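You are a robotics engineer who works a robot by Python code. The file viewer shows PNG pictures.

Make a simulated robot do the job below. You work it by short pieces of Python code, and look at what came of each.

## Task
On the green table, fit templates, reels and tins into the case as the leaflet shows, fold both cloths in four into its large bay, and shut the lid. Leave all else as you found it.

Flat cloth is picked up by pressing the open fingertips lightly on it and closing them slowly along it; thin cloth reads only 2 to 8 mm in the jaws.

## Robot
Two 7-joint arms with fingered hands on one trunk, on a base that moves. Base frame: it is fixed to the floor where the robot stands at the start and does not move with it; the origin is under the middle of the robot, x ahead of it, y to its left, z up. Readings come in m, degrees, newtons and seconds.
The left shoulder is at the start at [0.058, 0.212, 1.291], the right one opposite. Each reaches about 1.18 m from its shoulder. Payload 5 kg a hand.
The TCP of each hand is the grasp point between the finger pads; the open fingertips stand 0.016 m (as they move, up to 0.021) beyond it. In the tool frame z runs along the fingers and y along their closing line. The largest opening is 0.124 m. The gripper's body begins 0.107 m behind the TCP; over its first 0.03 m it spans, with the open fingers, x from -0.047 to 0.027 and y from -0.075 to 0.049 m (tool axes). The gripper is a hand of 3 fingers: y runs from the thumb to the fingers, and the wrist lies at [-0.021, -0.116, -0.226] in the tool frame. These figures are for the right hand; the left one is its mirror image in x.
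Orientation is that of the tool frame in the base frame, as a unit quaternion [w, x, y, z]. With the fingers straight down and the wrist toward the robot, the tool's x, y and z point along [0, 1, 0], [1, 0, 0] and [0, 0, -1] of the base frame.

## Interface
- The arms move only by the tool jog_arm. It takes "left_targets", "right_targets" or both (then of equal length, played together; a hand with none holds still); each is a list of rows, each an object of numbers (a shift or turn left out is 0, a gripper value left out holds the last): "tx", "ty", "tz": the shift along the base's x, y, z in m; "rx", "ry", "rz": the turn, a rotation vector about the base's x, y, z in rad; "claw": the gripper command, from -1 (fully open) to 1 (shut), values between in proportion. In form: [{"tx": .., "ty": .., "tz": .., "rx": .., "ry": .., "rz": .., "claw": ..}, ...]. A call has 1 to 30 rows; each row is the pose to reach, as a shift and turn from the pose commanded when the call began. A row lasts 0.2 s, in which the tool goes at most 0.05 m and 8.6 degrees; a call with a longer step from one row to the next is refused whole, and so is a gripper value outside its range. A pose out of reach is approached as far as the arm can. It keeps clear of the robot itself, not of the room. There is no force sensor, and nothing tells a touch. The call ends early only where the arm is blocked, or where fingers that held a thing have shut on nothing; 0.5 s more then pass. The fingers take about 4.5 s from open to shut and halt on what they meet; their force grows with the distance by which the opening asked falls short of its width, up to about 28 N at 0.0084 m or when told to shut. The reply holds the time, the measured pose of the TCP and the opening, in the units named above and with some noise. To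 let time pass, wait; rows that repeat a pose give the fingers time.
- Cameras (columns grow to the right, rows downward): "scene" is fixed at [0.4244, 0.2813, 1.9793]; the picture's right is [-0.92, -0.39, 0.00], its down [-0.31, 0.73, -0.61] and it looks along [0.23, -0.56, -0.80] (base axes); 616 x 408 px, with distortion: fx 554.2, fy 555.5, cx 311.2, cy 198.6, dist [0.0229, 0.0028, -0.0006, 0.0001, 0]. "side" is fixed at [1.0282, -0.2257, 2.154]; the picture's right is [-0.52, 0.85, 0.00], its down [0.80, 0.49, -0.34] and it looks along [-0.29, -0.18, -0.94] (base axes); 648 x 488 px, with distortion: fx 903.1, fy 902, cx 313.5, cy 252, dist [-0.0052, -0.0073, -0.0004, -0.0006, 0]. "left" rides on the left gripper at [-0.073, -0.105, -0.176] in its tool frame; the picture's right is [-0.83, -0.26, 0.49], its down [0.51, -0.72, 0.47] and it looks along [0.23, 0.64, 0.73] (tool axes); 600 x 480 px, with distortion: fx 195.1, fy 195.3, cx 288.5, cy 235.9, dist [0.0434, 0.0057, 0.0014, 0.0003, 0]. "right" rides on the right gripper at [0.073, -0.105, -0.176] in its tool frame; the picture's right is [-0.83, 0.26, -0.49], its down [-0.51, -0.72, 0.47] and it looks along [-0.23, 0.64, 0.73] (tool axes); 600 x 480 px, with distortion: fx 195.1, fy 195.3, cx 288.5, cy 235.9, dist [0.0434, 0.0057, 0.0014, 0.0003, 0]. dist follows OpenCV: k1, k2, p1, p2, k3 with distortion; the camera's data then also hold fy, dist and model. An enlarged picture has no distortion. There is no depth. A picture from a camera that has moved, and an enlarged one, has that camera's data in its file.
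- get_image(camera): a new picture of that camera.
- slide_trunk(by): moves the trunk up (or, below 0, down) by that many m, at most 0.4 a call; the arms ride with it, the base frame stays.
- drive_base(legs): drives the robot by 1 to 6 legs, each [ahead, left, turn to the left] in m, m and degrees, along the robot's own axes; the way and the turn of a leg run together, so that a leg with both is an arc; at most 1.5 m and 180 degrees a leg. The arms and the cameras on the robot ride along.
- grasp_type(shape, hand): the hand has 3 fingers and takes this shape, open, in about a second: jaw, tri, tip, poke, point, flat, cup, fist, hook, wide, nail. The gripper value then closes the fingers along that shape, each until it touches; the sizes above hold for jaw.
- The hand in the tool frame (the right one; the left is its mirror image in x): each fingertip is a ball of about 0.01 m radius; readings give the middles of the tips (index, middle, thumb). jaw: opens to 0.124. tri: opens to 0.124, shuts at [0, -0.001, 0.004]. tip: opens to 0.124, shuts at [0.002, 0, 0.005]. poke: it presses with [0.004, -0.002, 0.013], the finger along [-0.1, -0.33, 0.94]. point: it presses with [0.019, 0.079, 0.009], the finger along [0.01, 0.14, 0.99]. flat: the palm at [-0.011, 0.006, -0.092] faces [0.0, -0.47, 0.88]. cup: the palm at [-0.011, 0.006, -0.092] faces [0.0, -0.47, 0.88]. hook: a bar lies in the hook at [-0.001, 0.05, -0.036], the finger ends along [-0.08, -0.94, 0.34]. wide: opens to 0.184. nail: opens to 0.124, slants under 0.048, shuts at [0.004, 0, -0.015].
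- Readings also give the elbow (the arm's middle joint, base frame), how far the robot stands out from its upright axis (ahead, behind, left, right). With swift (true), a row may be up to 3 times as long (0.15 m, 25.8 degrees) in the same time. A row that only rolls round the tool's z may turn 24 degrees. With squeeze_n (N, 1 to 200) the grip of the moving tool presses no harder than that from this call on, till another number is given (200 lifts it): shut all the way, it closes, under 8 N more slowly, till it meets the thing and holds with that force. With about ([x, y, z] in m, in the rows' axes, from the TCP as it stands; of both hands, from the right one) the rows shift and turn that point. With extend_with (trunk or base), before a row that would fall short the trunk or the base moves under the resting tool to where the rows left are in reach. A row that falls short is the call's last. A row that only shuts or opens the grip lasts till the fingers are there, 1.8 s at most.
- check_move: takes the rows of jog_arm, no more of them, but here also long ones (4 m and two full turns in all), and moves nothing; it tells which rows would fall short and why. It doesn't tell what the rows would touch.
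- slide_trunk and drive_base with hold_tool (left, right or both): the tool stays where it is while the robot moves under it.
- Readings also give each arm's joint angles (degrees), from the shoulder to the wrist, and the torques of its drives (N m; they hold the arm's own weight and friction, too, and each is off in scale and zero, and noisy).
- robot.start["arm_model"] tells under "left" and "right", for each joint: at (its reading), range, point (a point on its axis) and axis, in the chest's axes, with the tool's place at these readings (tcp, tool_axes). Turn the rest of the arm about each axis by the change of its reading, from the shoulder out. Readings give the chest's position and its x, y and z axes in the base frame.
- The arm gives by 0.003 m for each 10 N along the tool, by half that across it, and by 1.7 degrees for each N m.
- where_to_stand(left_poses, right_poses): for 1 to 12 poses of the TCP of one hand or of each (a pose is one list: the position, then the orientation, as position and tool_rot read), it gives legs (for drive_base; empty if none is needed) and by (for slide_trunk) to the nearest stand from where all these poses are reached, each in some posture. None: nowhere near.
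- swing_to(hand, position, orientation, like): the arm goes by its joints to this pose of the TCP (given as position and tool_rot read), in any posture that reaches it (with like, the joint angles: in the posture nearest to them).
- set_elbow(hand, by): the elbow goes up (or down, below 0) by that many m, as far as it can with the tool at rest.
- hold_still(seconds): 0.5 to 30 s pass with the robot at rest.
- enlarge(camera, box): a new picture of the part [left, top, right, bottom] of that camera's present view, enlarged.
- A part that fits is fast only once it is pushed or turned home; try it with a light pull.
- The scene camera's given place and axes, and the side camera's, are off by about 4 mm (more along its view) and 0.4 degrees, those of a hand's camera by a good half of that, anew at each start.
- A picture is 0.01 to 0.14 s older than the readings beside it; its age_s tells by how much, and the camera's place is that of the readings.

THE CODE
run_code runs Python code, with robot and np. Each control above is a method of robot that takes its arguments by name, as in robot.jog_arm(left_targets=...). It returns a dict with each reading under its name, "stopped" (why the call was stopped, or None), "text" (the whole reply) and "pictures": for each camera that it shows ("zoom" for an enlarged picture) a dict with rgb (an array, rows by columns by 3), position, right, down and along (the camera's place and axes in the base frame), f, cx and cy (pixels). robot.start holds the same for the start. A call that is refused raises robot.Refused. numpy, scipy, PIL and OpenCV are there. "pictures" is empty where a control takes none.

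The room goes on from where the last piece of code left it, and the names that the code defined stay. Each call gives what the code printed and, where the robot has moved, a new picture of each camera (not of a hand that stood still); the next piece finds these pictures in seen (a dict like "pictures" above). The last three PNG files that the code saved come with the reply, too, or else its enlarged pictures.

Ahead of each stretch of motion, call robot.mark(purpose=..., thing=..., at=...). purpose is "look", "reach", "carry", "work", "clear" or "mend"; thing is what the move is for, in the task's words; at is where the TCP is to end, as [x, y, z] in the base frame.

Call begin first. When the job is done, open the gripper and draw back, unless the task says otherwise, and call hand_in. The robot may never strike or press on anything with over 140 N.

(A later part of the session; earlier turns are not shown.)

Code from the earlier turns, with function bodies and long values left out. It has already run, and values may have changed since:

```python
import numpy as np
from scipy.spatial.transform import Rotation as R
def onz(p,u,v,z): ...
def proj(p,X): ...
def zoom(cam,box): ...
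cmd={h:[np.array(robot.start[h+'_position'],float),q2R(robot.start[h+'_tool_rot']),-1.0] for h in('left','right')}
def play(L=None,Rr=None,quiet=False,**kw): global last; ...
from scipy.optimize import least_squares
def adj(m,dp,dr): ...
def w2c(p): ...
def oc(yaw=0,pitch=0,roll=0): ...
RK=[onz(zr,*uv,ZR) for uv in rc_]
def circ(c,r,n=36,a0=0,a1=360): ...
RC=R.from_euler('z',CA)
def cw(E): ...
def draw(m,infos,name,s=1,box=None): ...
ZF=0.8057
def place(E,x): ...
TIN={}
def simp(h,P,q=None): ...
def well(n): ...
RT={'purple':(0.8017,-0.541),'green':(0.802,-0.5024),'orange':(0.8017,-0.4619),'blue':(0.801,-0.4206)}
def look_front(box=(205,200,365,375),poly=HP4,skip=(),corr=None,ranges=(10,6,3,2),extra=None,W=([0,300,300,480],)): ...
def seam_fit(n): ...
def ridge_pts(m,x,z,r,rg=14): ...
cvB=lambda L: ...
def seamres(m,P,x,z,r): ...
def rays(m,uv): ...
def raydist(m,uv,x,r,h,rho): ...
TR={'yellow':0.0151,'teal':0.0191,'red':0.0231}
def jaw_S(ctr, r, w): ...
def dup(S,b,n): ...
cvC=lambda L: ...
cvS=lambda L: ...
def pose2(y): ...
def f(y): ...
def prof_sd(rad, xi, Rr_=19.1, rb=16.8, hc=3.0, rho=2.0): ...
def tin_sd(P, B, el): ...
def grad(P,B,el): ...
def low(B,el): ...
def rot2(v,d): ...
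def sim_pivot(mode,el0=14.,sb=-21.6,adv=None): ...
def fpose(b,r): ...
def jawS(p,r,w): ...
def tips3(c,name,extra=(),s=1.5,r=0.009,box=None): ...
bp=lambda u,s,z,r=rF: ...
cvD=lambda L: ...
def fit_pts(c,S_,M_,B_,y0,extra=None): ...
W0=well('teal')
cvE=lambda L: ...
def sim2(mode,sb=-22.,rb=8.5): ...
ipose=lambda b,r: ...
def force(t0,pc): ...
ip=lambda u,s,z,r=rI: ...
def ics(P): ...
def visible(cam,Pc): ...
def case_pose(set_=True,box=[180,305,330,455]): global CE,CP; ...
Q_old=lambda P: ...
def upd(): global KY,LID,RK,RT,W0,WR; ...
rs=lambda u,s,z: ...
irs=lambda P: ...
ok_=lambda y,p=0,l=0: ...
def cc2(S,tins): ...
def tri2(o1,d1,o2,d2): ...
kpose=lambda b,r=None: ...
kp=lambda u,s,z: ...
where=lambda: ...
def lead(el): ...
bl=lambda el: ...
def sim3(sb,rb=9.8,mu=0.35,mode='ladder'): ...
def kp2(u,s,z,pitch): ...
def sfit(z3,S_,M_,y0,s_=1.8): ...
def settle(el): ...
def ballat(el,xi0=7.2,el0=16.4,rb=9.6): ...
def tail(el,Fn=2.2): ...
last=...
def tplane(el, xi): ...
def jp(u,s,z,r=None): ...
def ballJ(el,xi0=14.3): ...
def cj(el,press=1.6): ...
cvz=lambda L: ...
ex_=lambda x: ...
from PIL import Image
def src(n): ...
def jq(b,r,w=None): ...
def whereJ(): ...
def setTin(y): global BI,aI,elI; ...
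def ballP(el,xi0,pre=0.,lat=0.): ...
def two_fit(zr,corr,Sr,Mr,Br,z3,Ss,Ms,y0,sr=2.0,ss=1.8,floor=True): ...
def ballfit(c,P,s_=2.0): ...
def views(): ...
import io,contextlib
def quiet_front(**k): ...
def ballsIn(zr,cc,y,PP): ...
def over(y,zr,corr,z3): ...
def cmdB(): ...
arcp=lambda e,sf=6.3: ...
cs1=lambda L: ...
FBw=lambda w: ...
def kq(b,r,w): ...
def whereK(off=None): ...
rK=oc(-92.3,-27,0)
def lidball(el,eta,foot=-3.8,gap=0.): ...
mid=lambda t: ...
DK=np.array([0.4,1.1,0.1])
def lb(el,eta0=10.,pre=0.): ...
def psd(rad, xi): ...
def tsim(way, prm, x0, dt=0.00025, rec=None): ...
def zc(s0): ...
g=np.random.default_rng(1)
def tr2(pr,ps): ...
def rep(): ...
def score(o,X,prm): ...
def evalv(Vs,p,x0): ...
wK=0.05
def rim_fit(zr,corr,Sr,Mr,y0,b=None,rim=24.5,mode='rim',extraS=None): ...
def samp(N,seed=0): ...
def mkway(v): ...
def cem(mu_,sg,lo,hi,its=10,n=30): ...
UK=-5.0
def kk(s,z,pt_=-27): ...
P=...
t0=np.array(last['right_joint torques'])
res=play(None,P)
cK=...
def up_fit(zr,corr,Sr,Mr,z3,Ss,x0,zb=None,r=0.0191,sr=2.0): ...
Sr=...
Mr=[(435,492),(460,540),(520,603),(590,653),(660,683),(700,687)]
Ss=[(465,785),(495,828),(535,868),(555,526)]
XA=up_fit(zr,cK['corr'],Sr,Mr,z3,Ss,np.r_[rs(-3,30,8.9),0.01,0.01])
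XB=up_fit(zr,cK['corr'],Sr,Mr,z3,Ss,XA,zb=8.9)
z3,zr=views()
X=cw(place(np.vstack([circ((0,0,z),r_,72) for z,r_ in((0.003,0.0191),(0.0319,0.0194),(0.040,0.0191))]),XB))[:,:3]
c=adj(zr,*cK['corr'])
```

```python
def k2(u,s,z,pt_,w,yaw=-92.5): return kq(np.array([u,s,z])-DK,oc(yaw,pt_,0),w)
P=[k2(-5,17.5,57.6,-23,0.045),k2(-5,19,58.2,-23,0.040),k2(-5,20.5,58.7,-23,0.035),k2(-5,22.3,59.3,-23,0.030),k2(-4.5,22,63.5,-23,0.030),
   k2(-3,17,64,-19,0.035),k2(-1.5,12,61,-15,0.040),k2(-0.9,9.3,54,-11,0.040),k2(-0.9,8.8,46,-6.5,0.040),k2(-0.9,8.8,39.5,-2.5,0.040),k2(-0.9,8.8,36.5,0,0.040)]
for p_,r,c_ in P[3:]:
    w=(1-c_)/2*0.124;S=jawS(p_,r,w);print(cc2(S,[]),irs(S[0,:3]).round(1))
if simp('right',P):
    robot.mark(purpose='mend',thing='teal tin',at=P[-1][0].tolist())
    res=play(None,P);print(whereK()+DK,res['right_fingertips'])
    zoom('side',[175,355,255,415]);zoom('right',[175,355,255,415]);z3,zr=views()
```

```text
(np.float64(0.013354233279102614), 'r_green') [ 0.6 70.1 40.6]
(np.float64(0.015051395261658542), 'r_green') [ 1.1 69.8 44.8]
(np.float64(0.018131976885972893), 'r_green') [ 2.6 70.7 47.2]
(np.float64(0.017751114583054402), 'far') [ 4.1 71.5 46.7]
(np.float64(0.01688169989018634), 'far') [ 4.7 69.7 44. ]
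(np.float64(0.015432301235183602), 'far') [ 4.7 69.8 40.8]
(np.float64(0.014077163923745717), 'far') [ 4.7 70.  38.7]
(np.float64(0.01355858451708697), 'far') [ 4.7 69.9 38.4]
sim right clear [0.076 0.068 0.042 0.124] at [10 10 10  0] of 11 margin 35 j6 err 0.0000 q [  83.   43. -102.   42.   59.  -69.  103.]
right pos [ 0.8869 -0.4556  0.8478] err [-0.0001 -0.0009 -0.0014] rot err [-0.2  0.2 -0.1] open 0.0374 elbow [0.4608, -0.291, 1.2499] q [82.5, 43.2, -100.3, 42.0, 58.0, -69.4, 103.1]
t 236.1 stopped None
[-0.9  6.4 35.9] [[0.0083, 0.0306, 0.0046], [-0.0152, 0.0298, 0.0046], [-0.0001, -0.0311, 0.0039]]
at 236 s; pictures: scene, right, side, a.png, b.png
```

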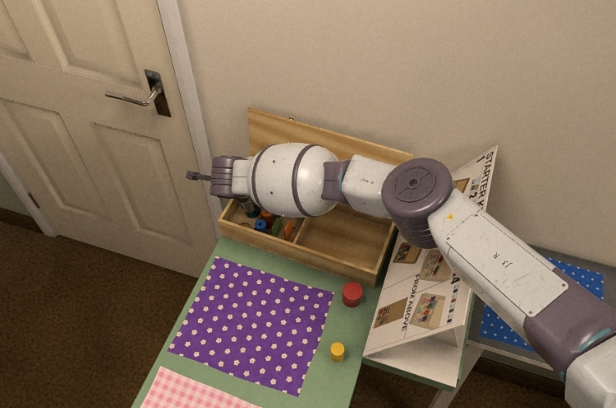

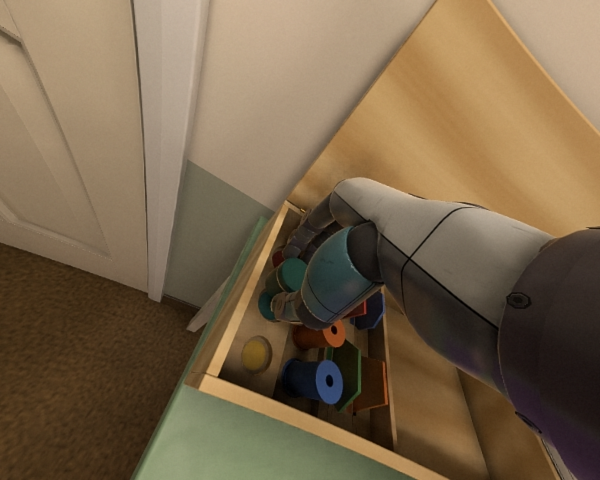

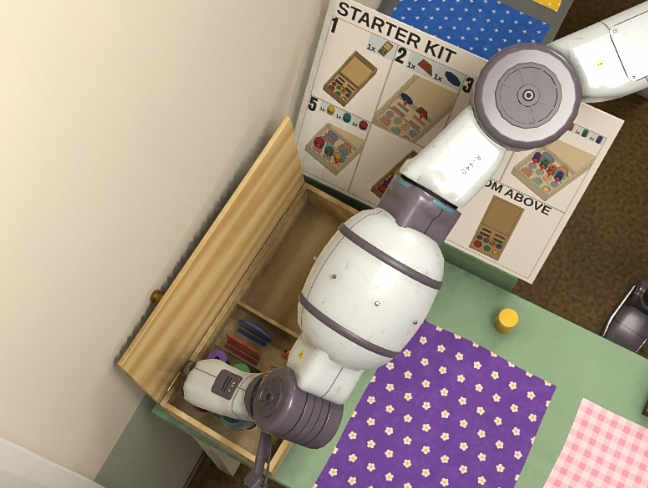

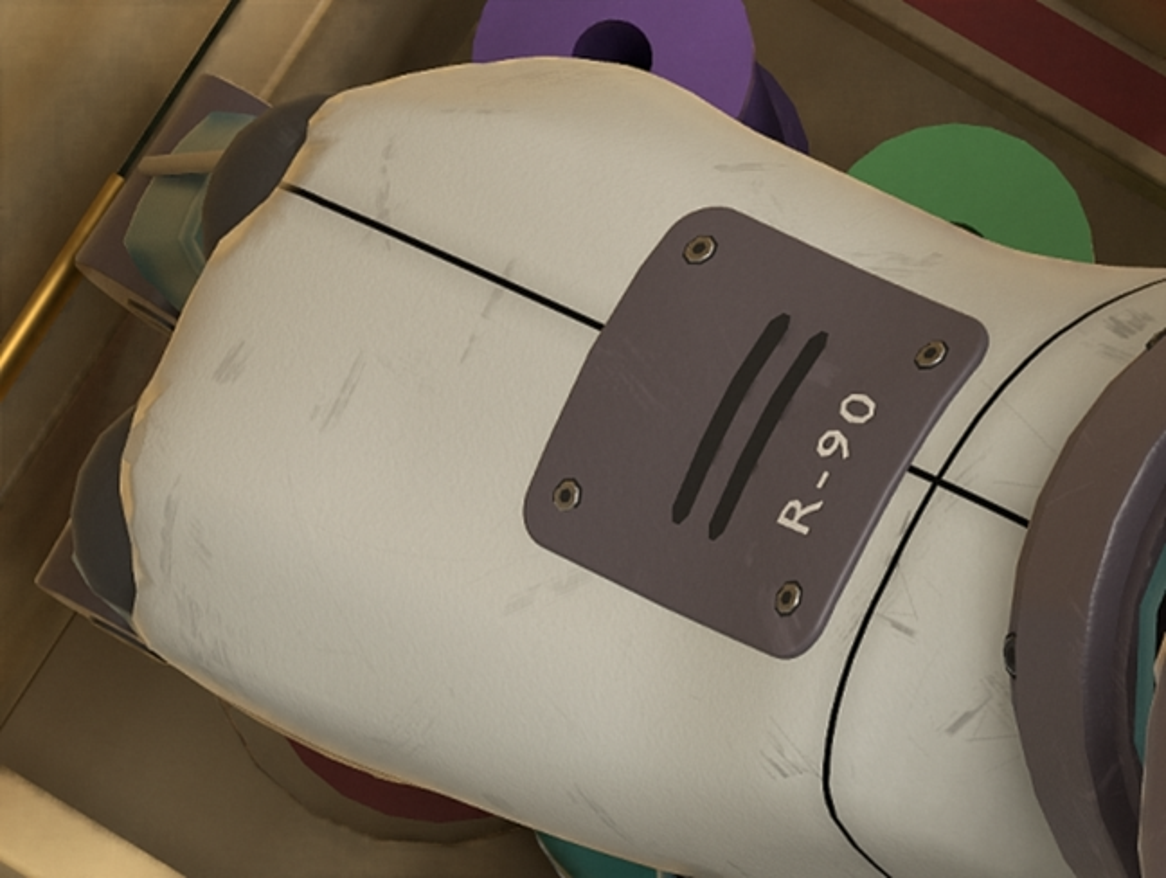

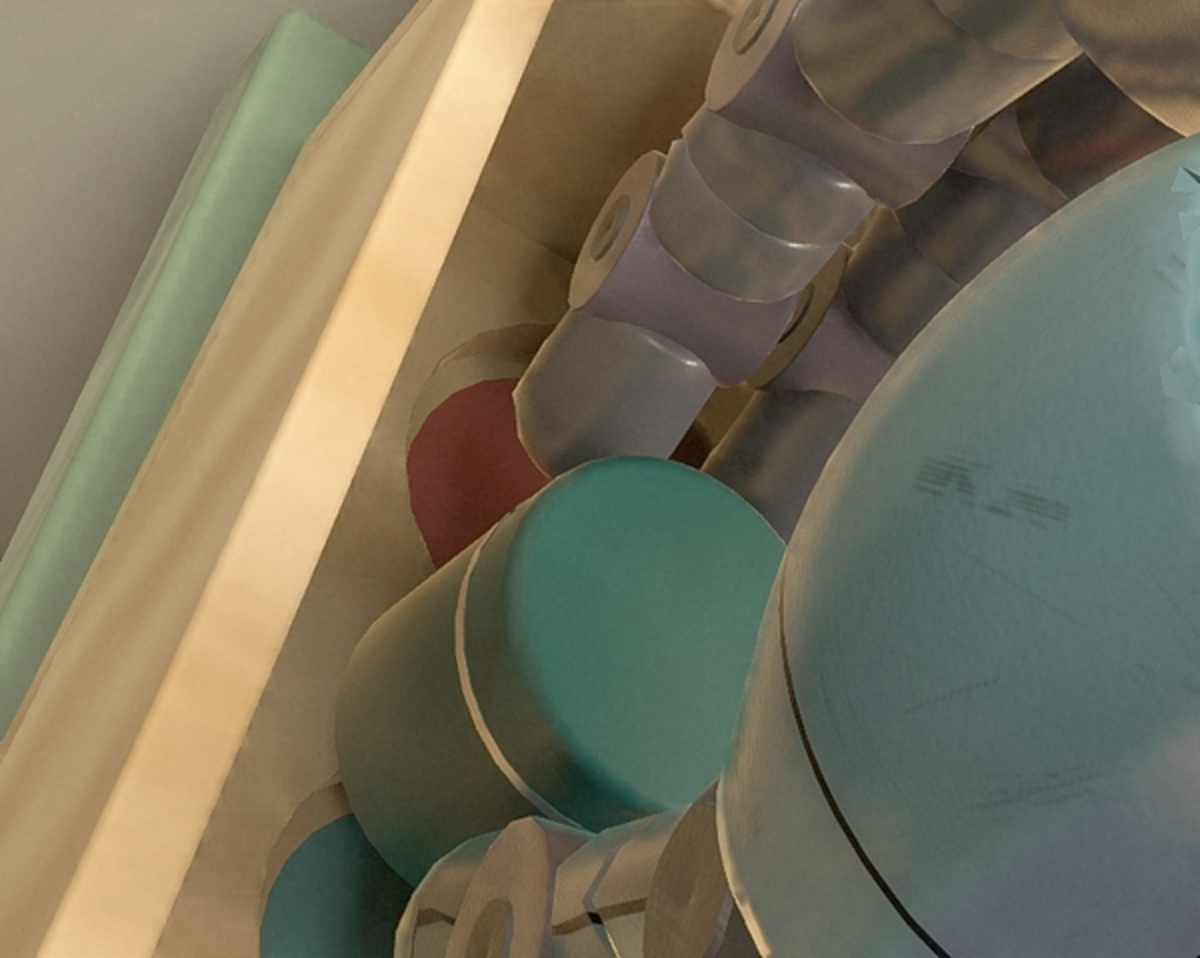

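```python
with contextlib.redirect_stdout(io.StringIO()): cK=quiet_front()
print(cK['toff'])
z3,zr=views()
Sr=[(338,700),(352,650),(385,613),(440,570),(490,528),(545,487),(590,461),(640,457),(700,470),(750,503),(780,538),(337,750),(358,820),(400,873)];Mr=[(480,547),(462,600),(460,650),(475,715),(505,768),(545,808)]
XA=up_fit(zr,cK['corr'],Sr,Mr,z3,[(538,838),(550,865)],np.r_[rs(0,38,8.9),0.01,0.01]);XB=up_fit(zr,cK['corr'],Sr,Mr,z3,None,XA,zb=8.9)
pt,rt=cK['tool'];T=pt+rt.apply(np.array(last['right_fingertips']));print(irs(w2c(T)).round(1),whereK(cK['toff'])+DK,irs(W0))
X=cw(place(np.vstack([circ((0,0,z),r_,72) for z,r_ in((0.003,0.0191),(0.0319,0.0194),(0.040,0.0191))]),XB))[:,:3]
c=adj(zr,*cK['corr']);draw(c,[(proj(c,X),np.ones(len(X),bool))],'b.png',s=2)
```

```text
[ 0.004  -0.0058 -0.002 ]
base [ 1.  36.4  8.1] top leans (u,s) deg [-0.4  0.4] rms 0.7
base [ 1.1 37.   8.8] top leans (u,s) deg [-0.3  0.4] rms 0.46
[[13.7  7.6 35.6]
 [-9.8  8.2 35.7]
 [ 4.8 69.2 36. ]] [-1.4  6.  35.9] [ 0.0005 59.4073  0.    ]
at 236 s; pictures: a.png, b.png
```

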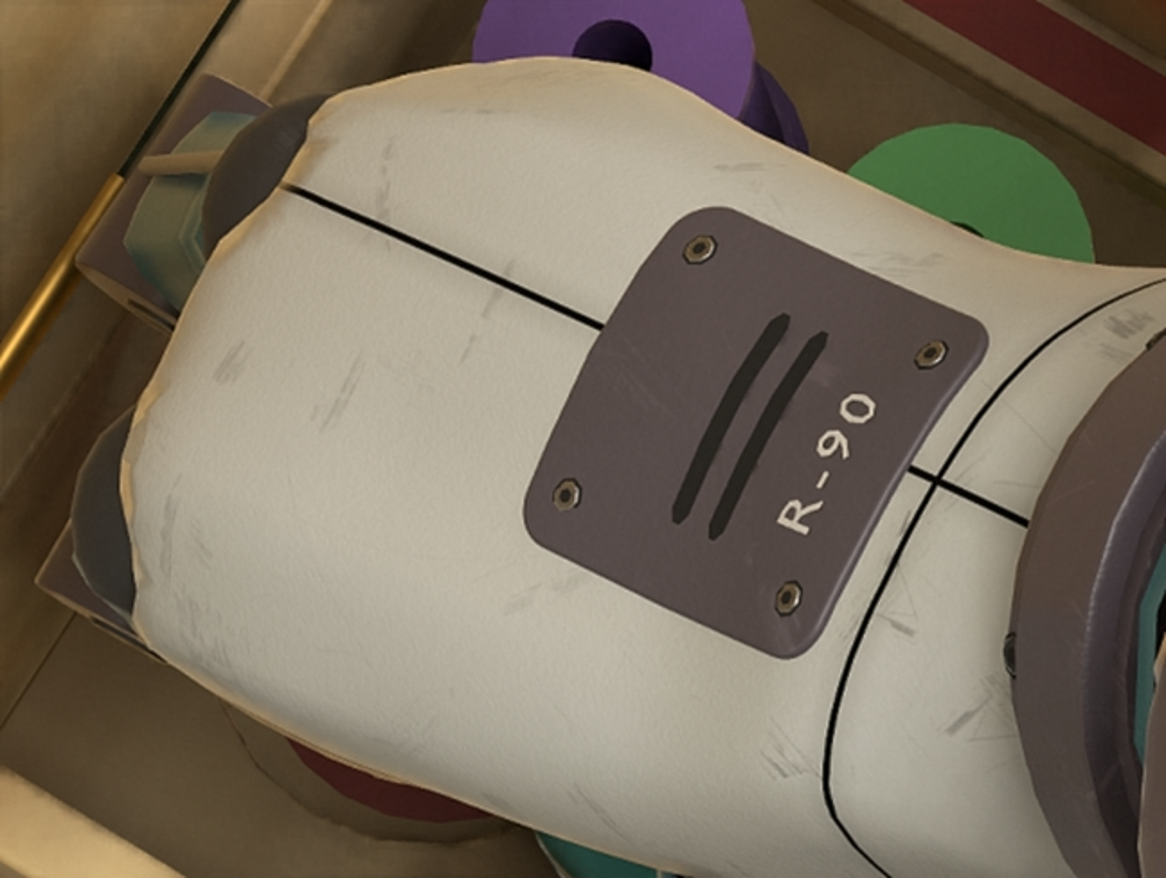

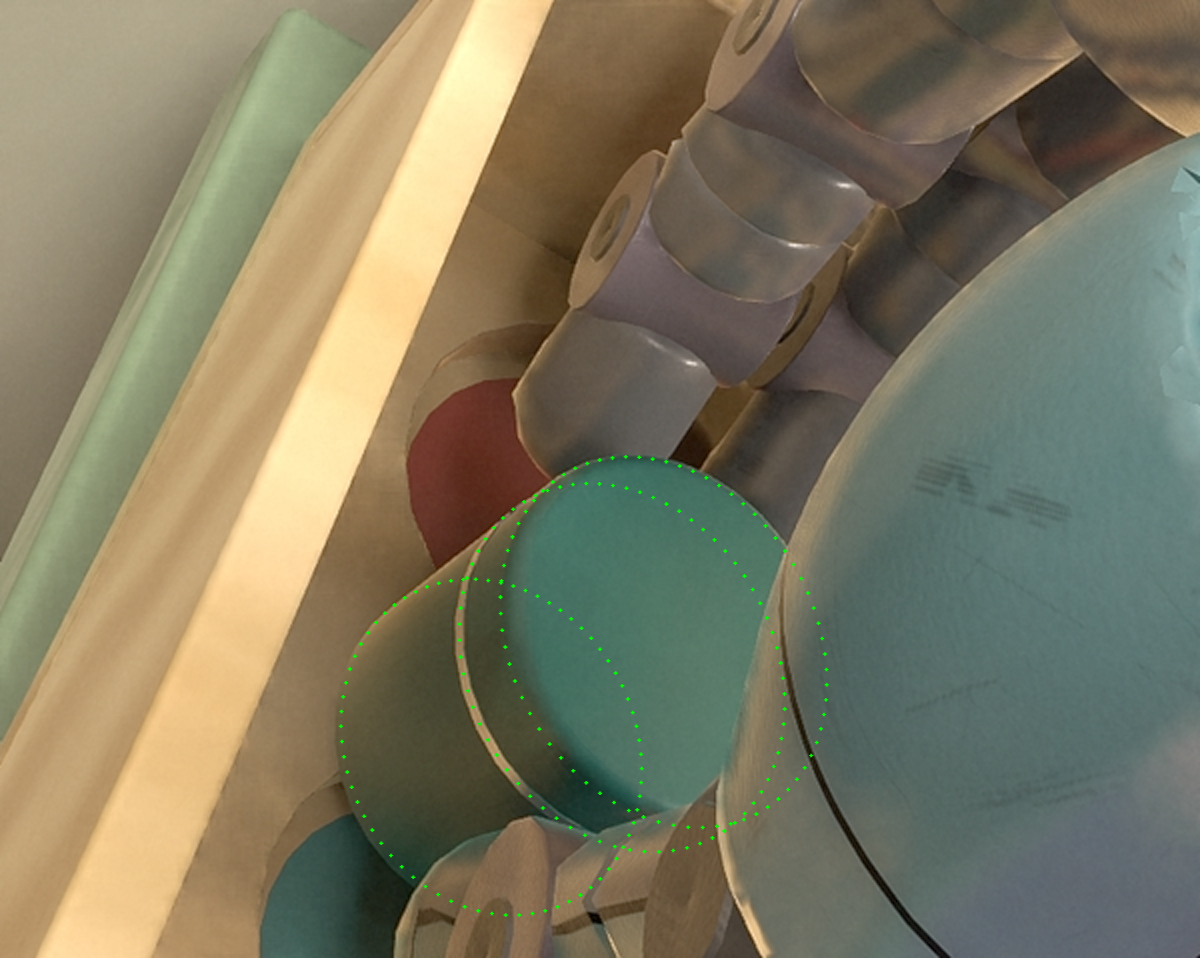

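```python
p0,r0,_=cmd['right'];p1=p0+RC.apply(RK.apply([0.001,0.0008,0]))
robot.mark(purpose='mend',thing='teal tin',at=p1.tolist())
res=play(None,[[p1,r0,1.0]],squeeze_n=10);print(res['right_fingertips'])
if res['right_opening']>0.036: res=play(None,[[p1,r0,1.0]]);print(res['right_fingertips'])
zoom('side',[175,355,255,415]);zoom('right',[175,355,255,415]);z3,zr=views()
```

```text
right pos [ 0.8878 -0.4546  0.8476] err [-0.0002 -0.0007 -0.0016] rot err [-0.3  0.1 -0.2] open 0.0273 elbow [0.462, -0.29, 1.2488] q [82.5, 43.1, -100.2, 41.9, 58.0, -69.4, 103.1]
t 236.7 stopped None
[[0.0093, 0.0247, 0.0068], [-0.0154, 0.0233, 0.0042], [0.0006, -0.0282, 0.0042]]
at 237 s; pictures: scene, right, side, a.png, b.png
```

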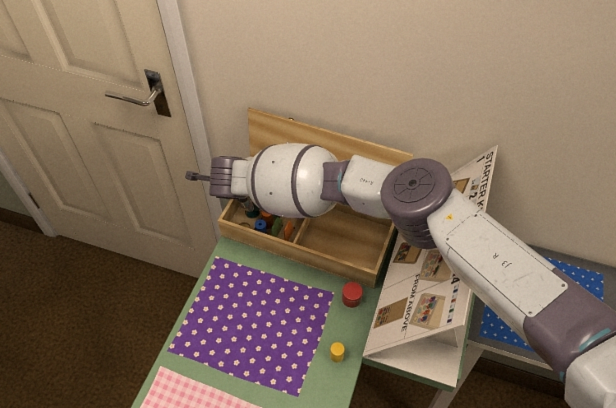

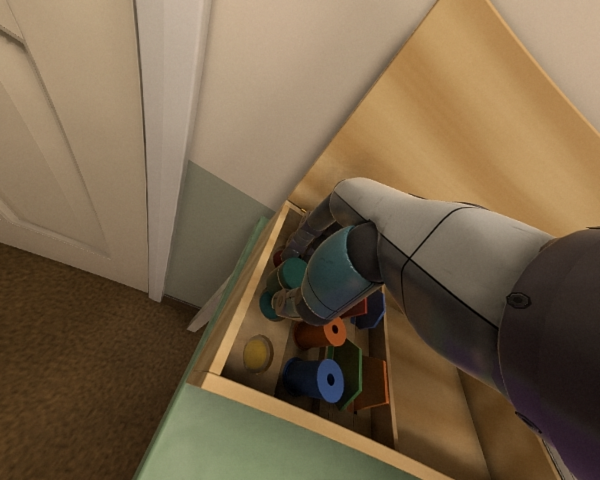

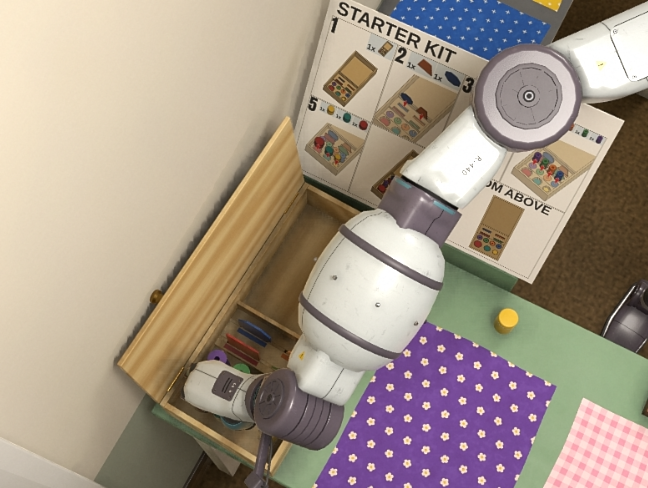

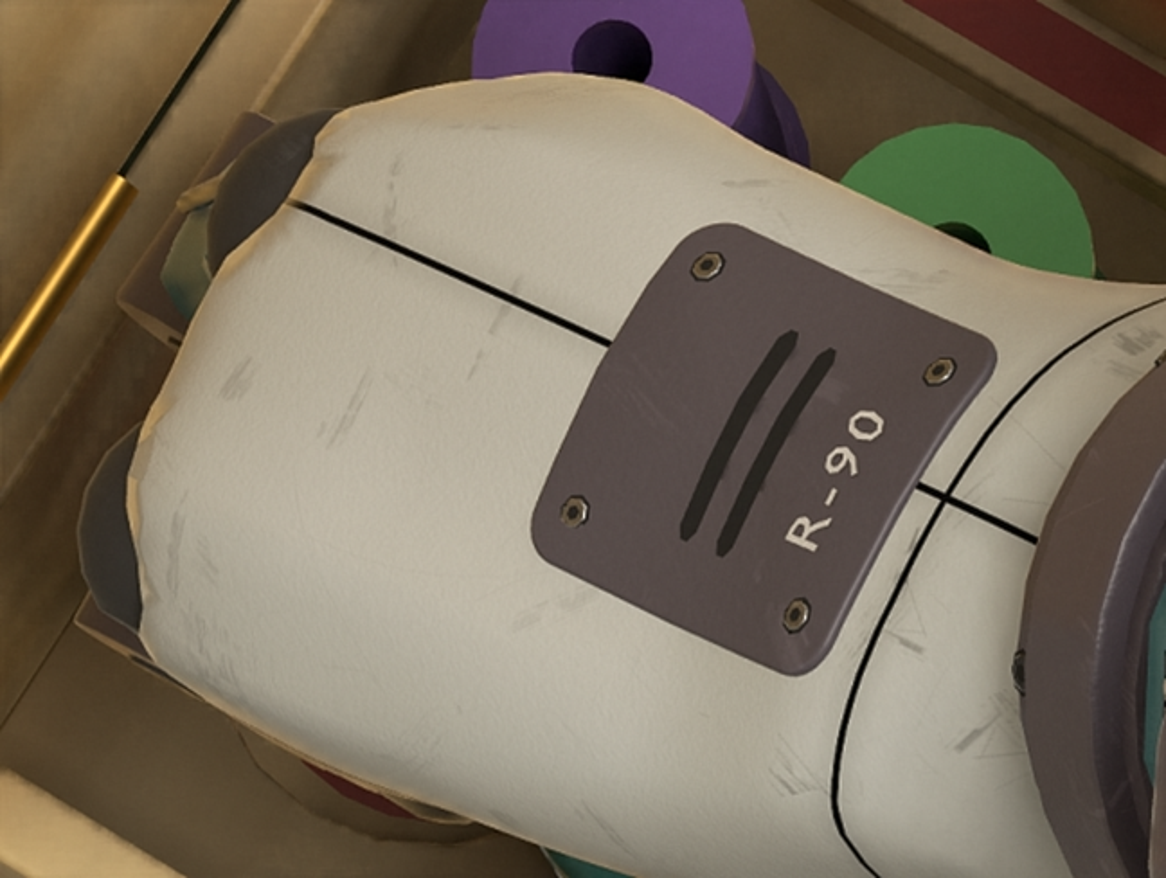

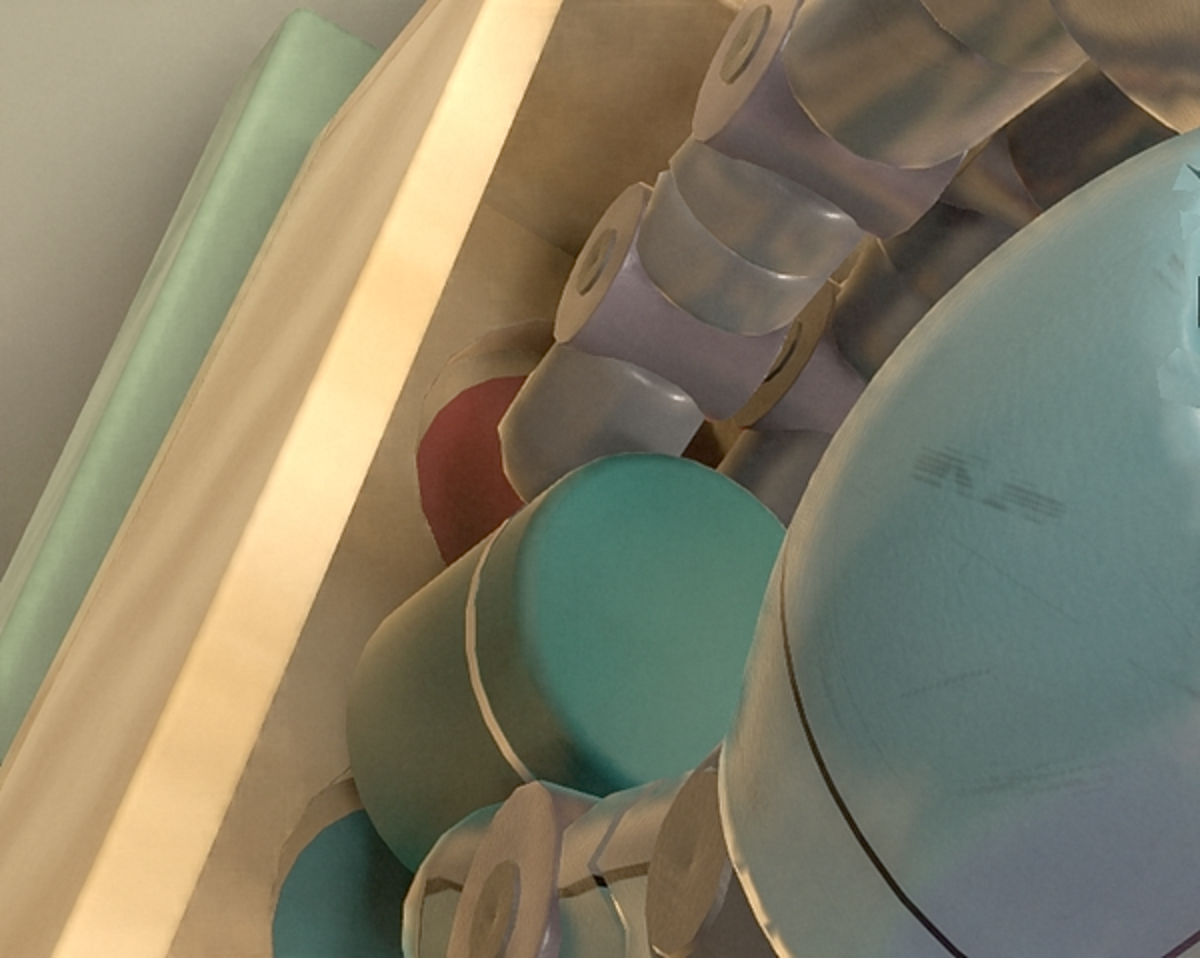

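```python
with contextlib.redirect_stdout(io.StringIO()): cK=quiet_front()
print(cK['toff'])
Sr=[(347,700),(360,650),(395,610),(450,565),(500,527),(550,486),(595,459),(640,452),(700,465),(750,495),(780,525),(347,750),(368,815),(405,863)];Mr=[(490,542),(473,590),(470,640),(480,700),(505,752),(528,778)]
XB=up_fit(zr,cK['corr'],Sr,Mr,z3,None,XA,zb=8.9)
d=np.array([0,59.4,0])-irs(XB[:3]);d[2]=0;print(d)
pm_=np.array(last['right_position']);p0,r0,_=cmd['right'];sh=lambda v:p0+RC.apply(RK.apply(np.array(v)*1e-3))
P=[[sh([0,0,3]),r0,1.0],[sh(d*0.2+[0,0,5.5]),r0,1.0],[sh(d*0.6+[0,0,6]),r0,1.0],[sh(d*0.9+[0,0,5]),r0,1.0],[sh(d+[0,0,3.5]),r0,1.0]]
robot.mark(purpose='carry',thing='teal tin',at=sh(d+[0,0,-8.9]).tolist())
res=play(None,P);print(res['right_fingertips'],RK.inv().apply(RC.inv().apply(np.array(res['right_position'])-pm_))*1e3)
zoom('side',[175,355,255,415]);zoom('right',[175,355,255,415]);z3,zr=views()
```

```text
[ 0.0042 -0.0056 -0.0019]
base [ 1.3 37.   8.8] top leans (u,s) deg [-0.2  0.7] rms 0.49
[-1.2858 22.4302  0.    ]
right pos [ 0.8867 -0.432   0.8499] err [ 0.0004 -0.0005 -0.0028] rot err [-0.3  0.2 -0.2] open 0.0287 elbow [0.4611, -0.2939, 1.2569] q [83.7, 43.8, -102.1, 46.3, 58.1, -71.2, 106.5]
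t 238.3 stopped None
[[0.0088, 0.0257, 0.0043], [-0.0154, 0.0233, 0.0042], [0.0008, -0.0264, 0.0039]] [-0.7538 22.6142  2.3   ]
at 238 s; pictures: scene, right, side, a.png, b.png
```

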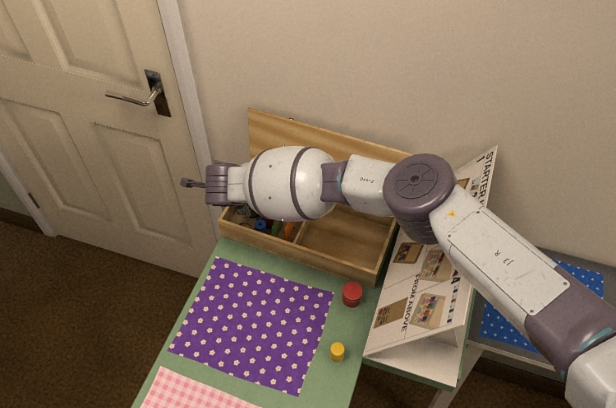

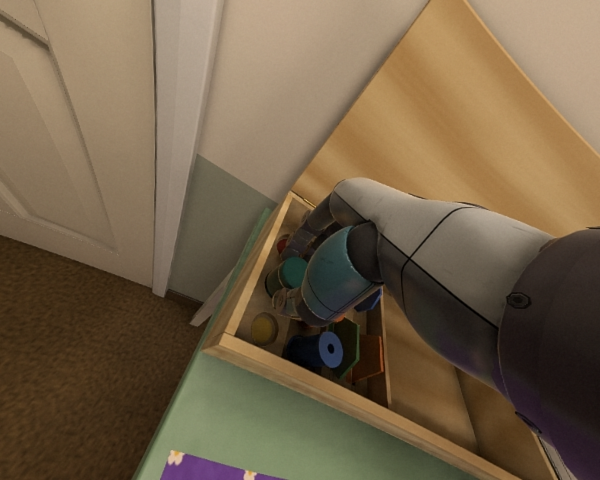

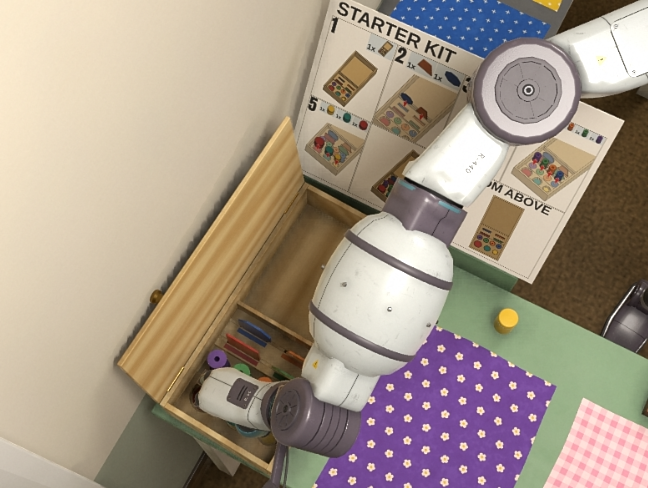

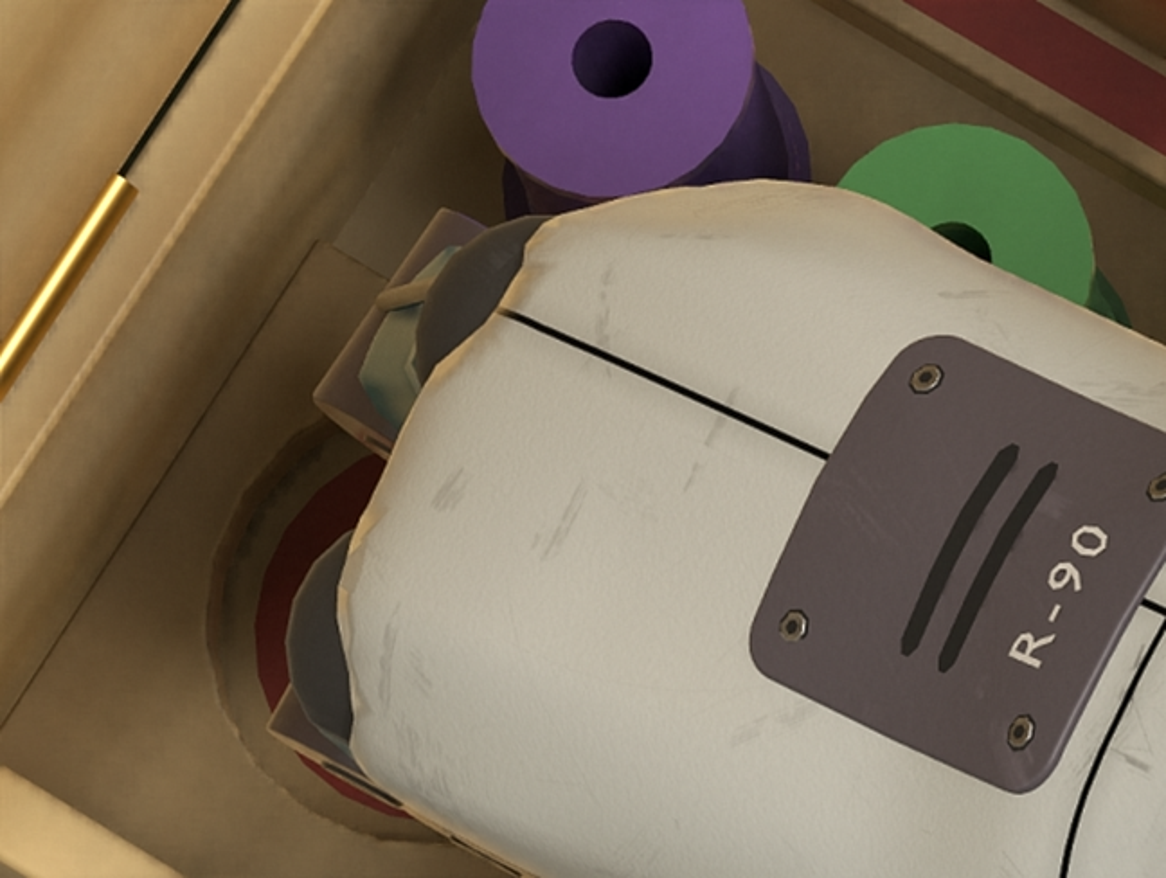

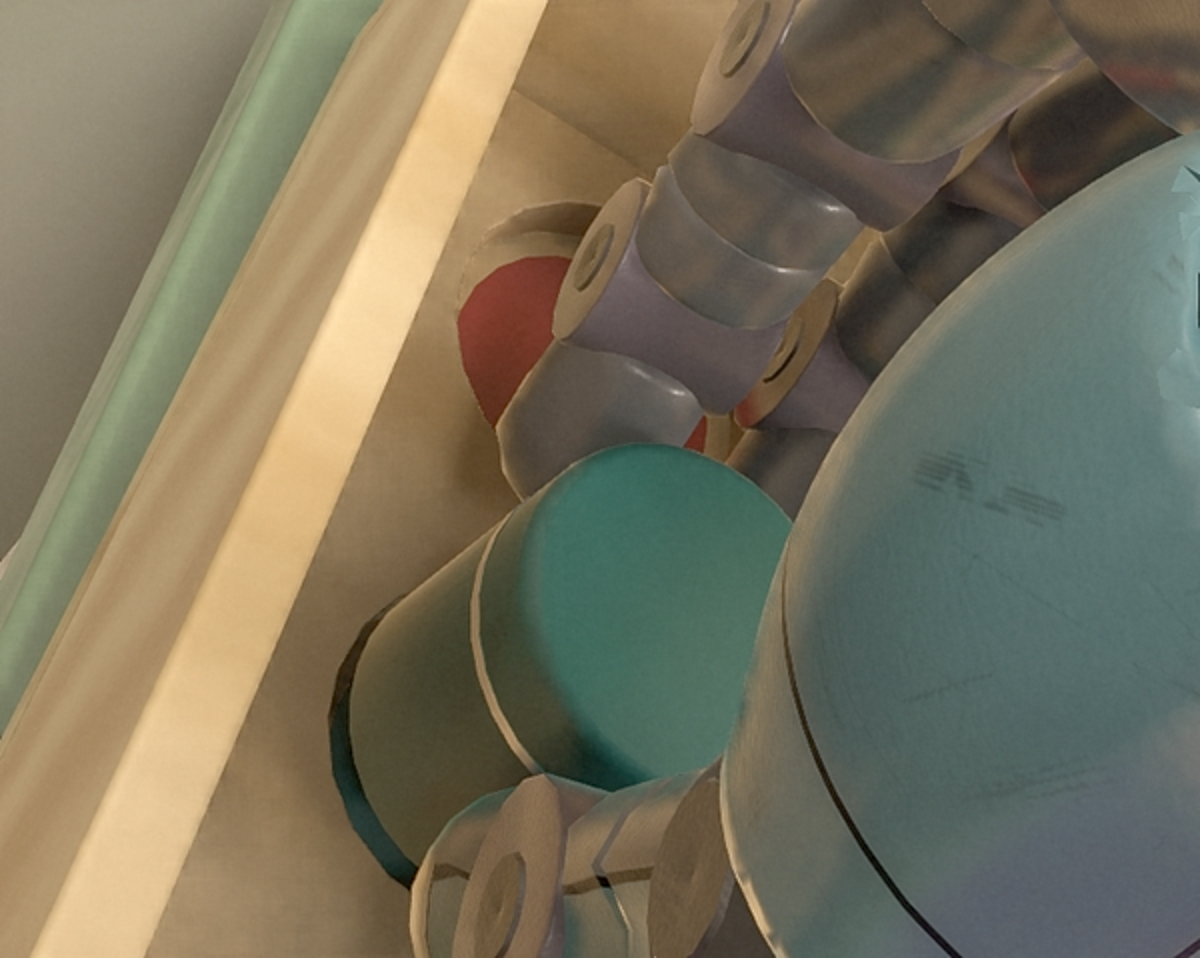

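```python
with contextlib.redirect_stdout(io.StringIO()): cK=quiet_front()
print(cK['toff'])
Sr=[(350,700),(363,652),(400,603),(450,562),(505,520),(555,478),(600,451),(645,443),(705,456),(755,487),(788,517),(353,755),(375,815),(410,858)];Mr=[(494,535),(477,590),(476,640),(487,695),(512,745),(533,769)]
XC=up_fit(zr,cK['corr'],Sr,Mr,z3,None,XB,zb=11.2)
c=adj(zr,*cK['corr']);G=np.array([irs(w2c(onz(c,*((np.array(q)+0.5)/2-0.5),ZF+0.0089))) for q in[(392,603),(365,628),(338,673),(329,715),(334,770),(352,822),(385,868),(407,887)]]);print(np.hypot(G[:,0],G[:,1]-59.4).round(1),np.degrees(np.arctan2(G[:,1]-59.4,G[:,0])).round(0))
```

```text
[ 0.0043 -0.0056 -0.0017]
base [ 0.2 59.1 11.5] top leans (u,s) deg [-0.   0.1] rms 0.48
[19.9 19.8 19.9 19.9 19.7 19.7 19.7 19.5] [-32. -17.   2.  17.  35.  52.  70.  79.]
at 238 s; pictures: 841_zoom.png, 842_zoom.png, 843_zoom.png
```

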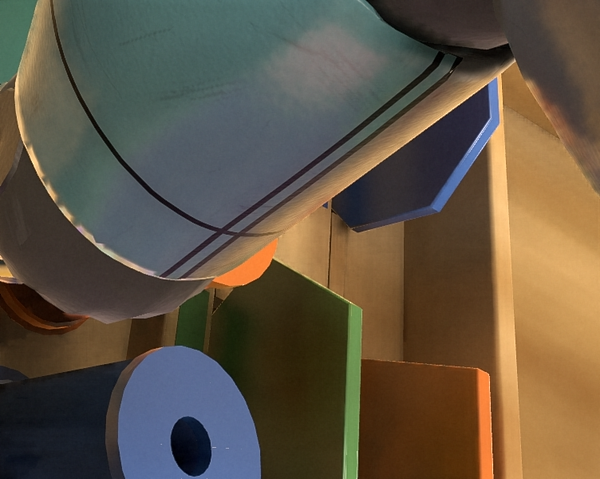

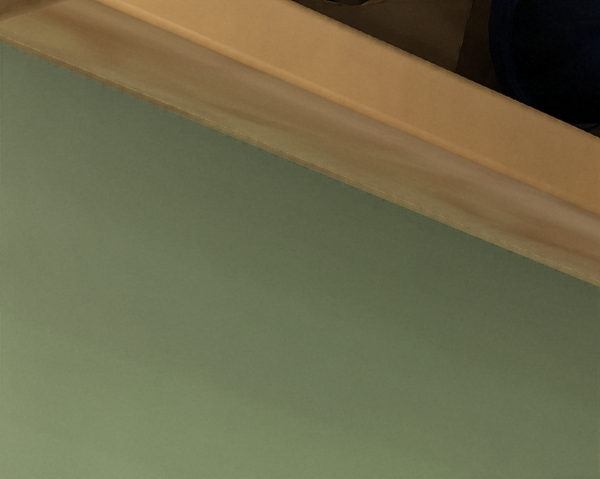

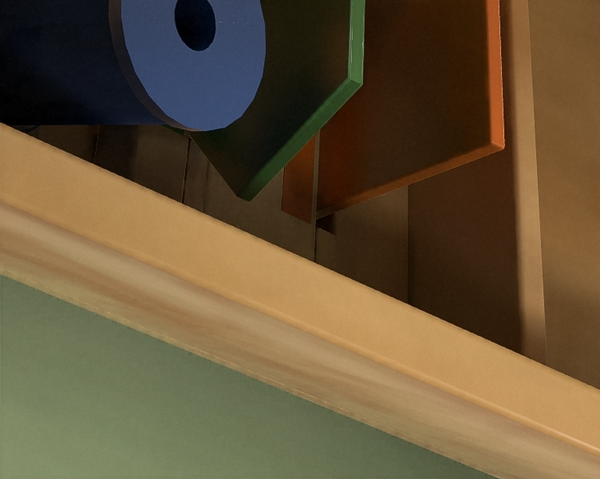

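```python
pm_=np.array(last['right_position']);p0,r0,_=cmd['right'];t0=np.array(last['right_joint torques'])
P=[[sh([-0.1,0.2,-3]),r0,1.0],[sh([-0.2,0.3,-7]),r0,1.0],[sh([-0.2,0.3,-11]),r0,1.0],[sh([-0.2,0.3,-13.5]),r0,1.0]]
robot.mark(purpose='carry',thing='teal tin',at=P[-1][0].tolist())
res=play(None,P);print(res['right_fingertips'],RK.inv().apply(RC.inv().apply(np.array(res['right_position'])-pm_))*1e3);force(t0,np.array(res['right_position']))
zoom('right',[175,355,255,415]);zr=zoom('right',[245,215,335,305]);Image.fromarray((255*(zr['rgb']/255.)**0.7).astype(np.uint8)).resize((1200,958),Image.BICUBIC).save('b.png')
```

```text
right pos [ 0.8865 -0.4322  0.8374] err [ 0.0004 -0.001  -0.0018] rot err [-0.2  0.2 -0.2] open 0.0287 elbow [0.4631, -0.288, 1.2491] q [82.5, 42.8, -101.7, 44.5, 58.0, -70.2, 106.2]
t 239.4 stopped None
[[0.0088, 0.0257, 0.0043], [-0.0154, 0.0233, 0.0042], [0.0008, -0.0264, 0.0039]] [ -0.203   -0.1969 -12.5   ]
force on hand (u,v,z) [-0.3  0.9  1.2] res [ 0.2  0.1 -0.2 -0.1  0.1  0.   0.1]
at 239 s; pictures: scene, right, side, b.png
```

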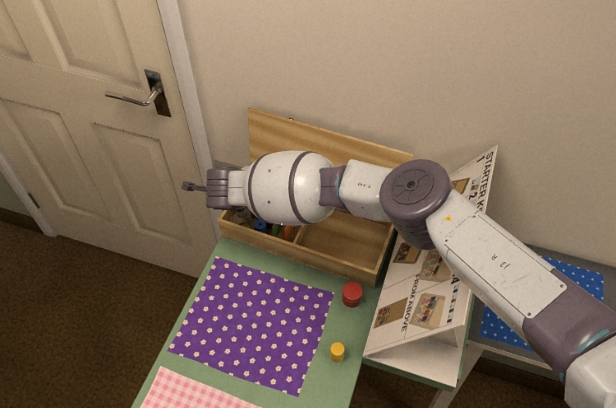

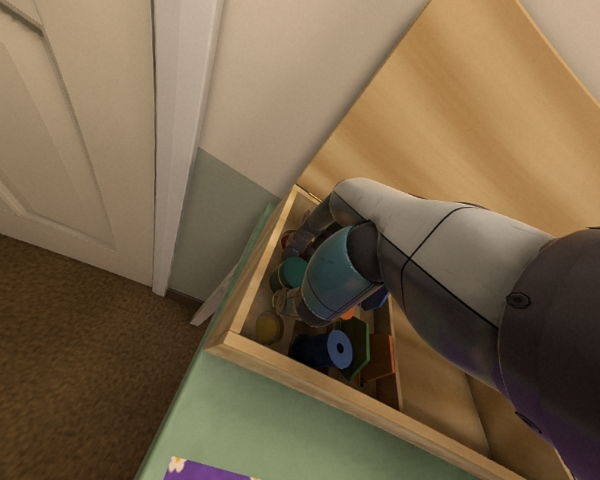

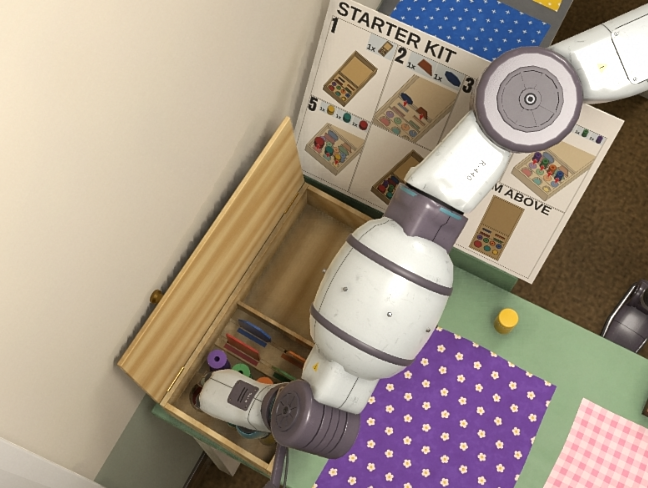

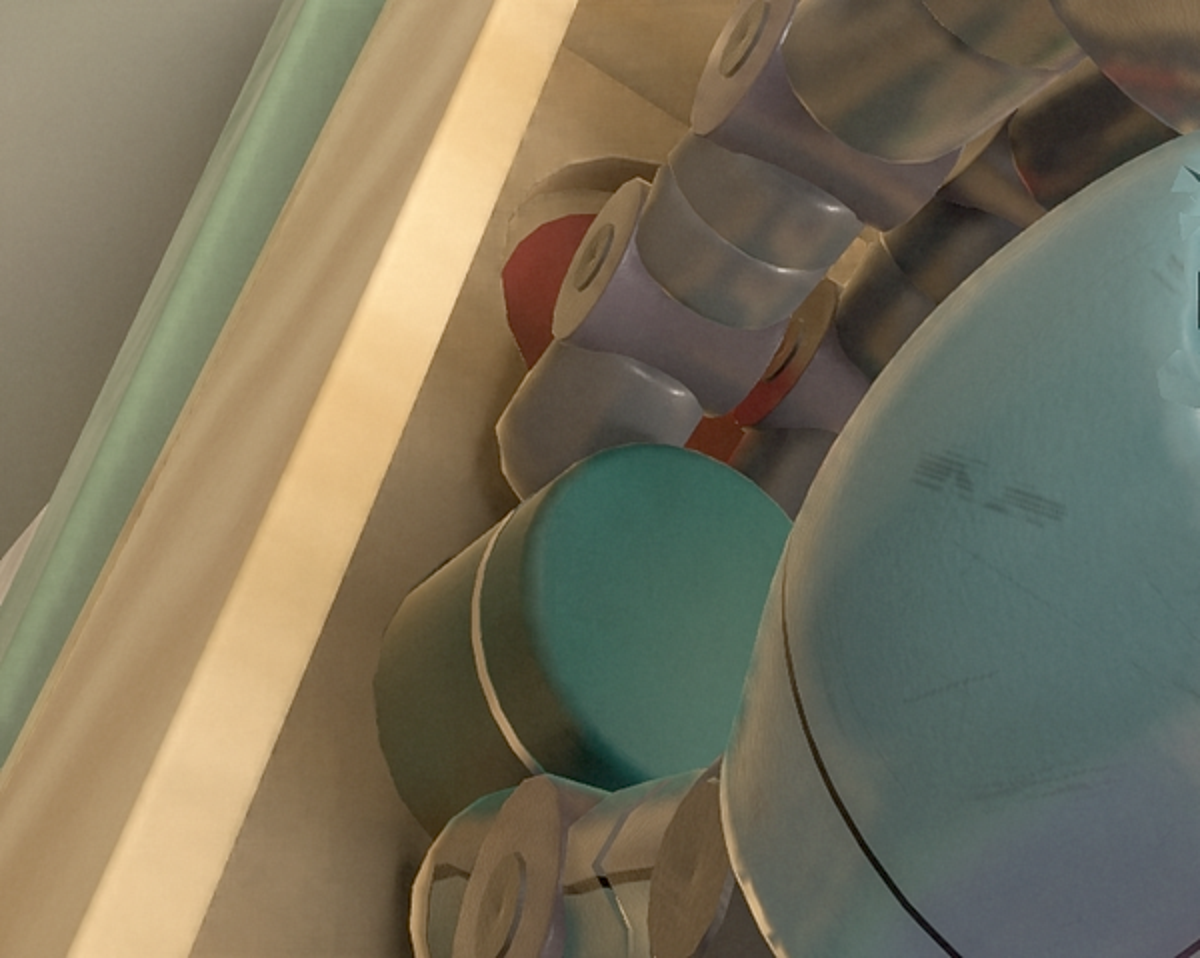

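```python
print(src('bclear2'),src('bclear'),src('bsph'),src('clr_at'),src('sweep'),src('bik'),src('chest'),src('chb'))
print({n:irs(np.r_[RT[n],ZF]).round(1) for n in RT},{n:irs(well(n)).round(1) for n in TR},TIN)
```

```text
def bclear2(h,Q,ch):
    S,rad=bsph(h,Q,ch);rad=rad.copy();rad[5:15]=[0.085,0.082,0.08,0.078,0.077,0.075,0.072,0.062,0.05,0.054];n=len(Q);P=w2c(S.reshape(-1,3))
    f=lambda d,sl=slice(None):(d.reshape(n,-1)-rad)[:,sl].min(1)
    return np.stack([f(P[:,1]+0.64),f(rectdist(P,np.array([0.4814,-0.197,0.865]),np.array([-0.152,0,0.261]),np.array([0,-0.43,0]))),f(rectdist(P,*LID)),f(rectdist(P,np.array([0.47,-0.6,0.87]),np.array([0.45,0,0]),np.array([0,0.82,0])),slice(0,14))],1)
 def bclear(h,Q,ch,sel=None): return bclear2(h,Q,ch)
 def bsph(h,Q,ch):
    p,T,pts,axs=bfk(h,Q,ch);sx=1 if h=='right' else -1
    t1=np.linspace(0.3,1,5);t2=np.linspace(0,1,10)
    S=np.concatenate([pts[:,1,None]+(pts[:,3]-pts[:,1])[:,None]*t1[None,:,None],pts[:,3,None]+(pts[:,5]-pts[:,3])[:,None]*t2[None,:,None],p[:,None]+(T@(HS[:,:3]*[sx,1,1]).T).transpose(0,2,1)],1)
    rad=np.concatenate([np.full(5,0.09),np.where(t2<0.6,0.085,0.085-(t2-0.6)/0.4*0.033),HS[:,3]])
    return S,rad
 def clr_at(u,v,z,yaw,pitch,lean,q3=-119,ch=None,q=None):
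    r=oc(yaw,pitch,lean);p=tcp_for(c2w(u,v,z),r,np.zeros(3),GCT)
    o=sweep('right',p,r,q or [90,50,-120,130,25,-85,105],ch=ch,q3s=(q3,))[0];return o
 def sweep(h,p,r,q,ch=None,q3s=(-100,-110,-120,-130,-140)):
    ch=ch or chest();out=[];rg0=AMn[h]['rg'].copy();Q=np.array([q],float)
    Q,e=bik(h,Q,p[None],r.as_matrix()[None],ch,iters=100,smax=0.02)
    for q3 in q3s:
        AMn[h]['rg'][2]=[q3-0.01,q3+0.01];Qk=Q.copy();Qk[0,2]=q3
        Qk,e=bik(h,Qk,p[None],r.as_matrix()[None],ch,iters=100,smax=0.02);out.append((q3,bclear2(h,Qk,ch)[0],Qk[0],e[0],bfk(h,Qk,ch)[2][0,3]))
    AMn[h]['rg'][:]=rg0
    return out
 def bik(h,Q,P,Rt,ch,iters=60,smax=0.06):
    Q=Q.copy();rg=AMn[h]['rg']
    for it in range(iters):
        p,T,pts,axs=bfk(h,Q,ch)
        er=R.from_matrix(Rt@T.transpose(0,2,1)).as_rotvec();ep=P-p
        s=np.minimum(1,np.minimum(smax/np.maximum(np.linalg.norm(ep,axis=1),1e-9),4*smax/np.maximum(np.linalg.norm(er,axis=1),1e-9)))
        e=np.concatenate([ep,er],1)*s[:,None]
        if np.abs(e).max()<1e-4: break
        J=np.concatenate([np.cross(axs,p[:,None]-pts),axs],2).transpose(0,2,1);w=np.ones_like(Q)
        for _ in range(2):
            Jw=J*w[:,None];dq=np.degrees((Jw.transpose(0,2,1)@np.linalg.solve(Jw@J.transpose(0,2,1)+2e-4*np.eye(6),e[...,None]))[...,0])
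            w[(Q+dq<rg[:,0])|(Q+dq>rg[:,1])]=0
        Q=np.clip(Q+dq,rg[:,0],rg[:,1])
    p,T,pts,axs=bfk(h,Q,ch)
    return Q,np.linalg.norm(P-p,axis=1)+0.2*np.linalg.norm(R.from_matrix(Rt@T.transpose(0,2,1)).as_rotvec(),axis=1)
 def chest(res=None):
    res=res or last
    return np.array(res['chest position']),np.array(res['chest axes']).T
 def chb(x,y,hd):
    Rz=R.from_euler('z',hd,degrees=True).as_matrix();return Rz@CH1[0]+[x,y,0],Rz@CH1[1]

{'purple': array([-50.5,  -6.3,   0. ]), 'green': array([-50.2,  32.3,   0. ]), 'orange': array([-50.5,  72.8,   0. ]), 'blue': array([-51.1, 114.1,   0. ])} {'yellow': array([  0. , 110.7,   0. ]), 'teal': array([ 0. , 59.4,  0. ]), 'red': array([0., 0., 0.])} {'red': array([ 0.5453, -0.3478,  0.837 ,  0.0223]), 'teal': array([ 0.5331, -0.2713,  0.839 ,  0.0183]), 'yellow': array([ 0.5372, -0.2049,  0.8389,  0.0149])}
at 239 s; pictures: none, as the robot has not moved
```

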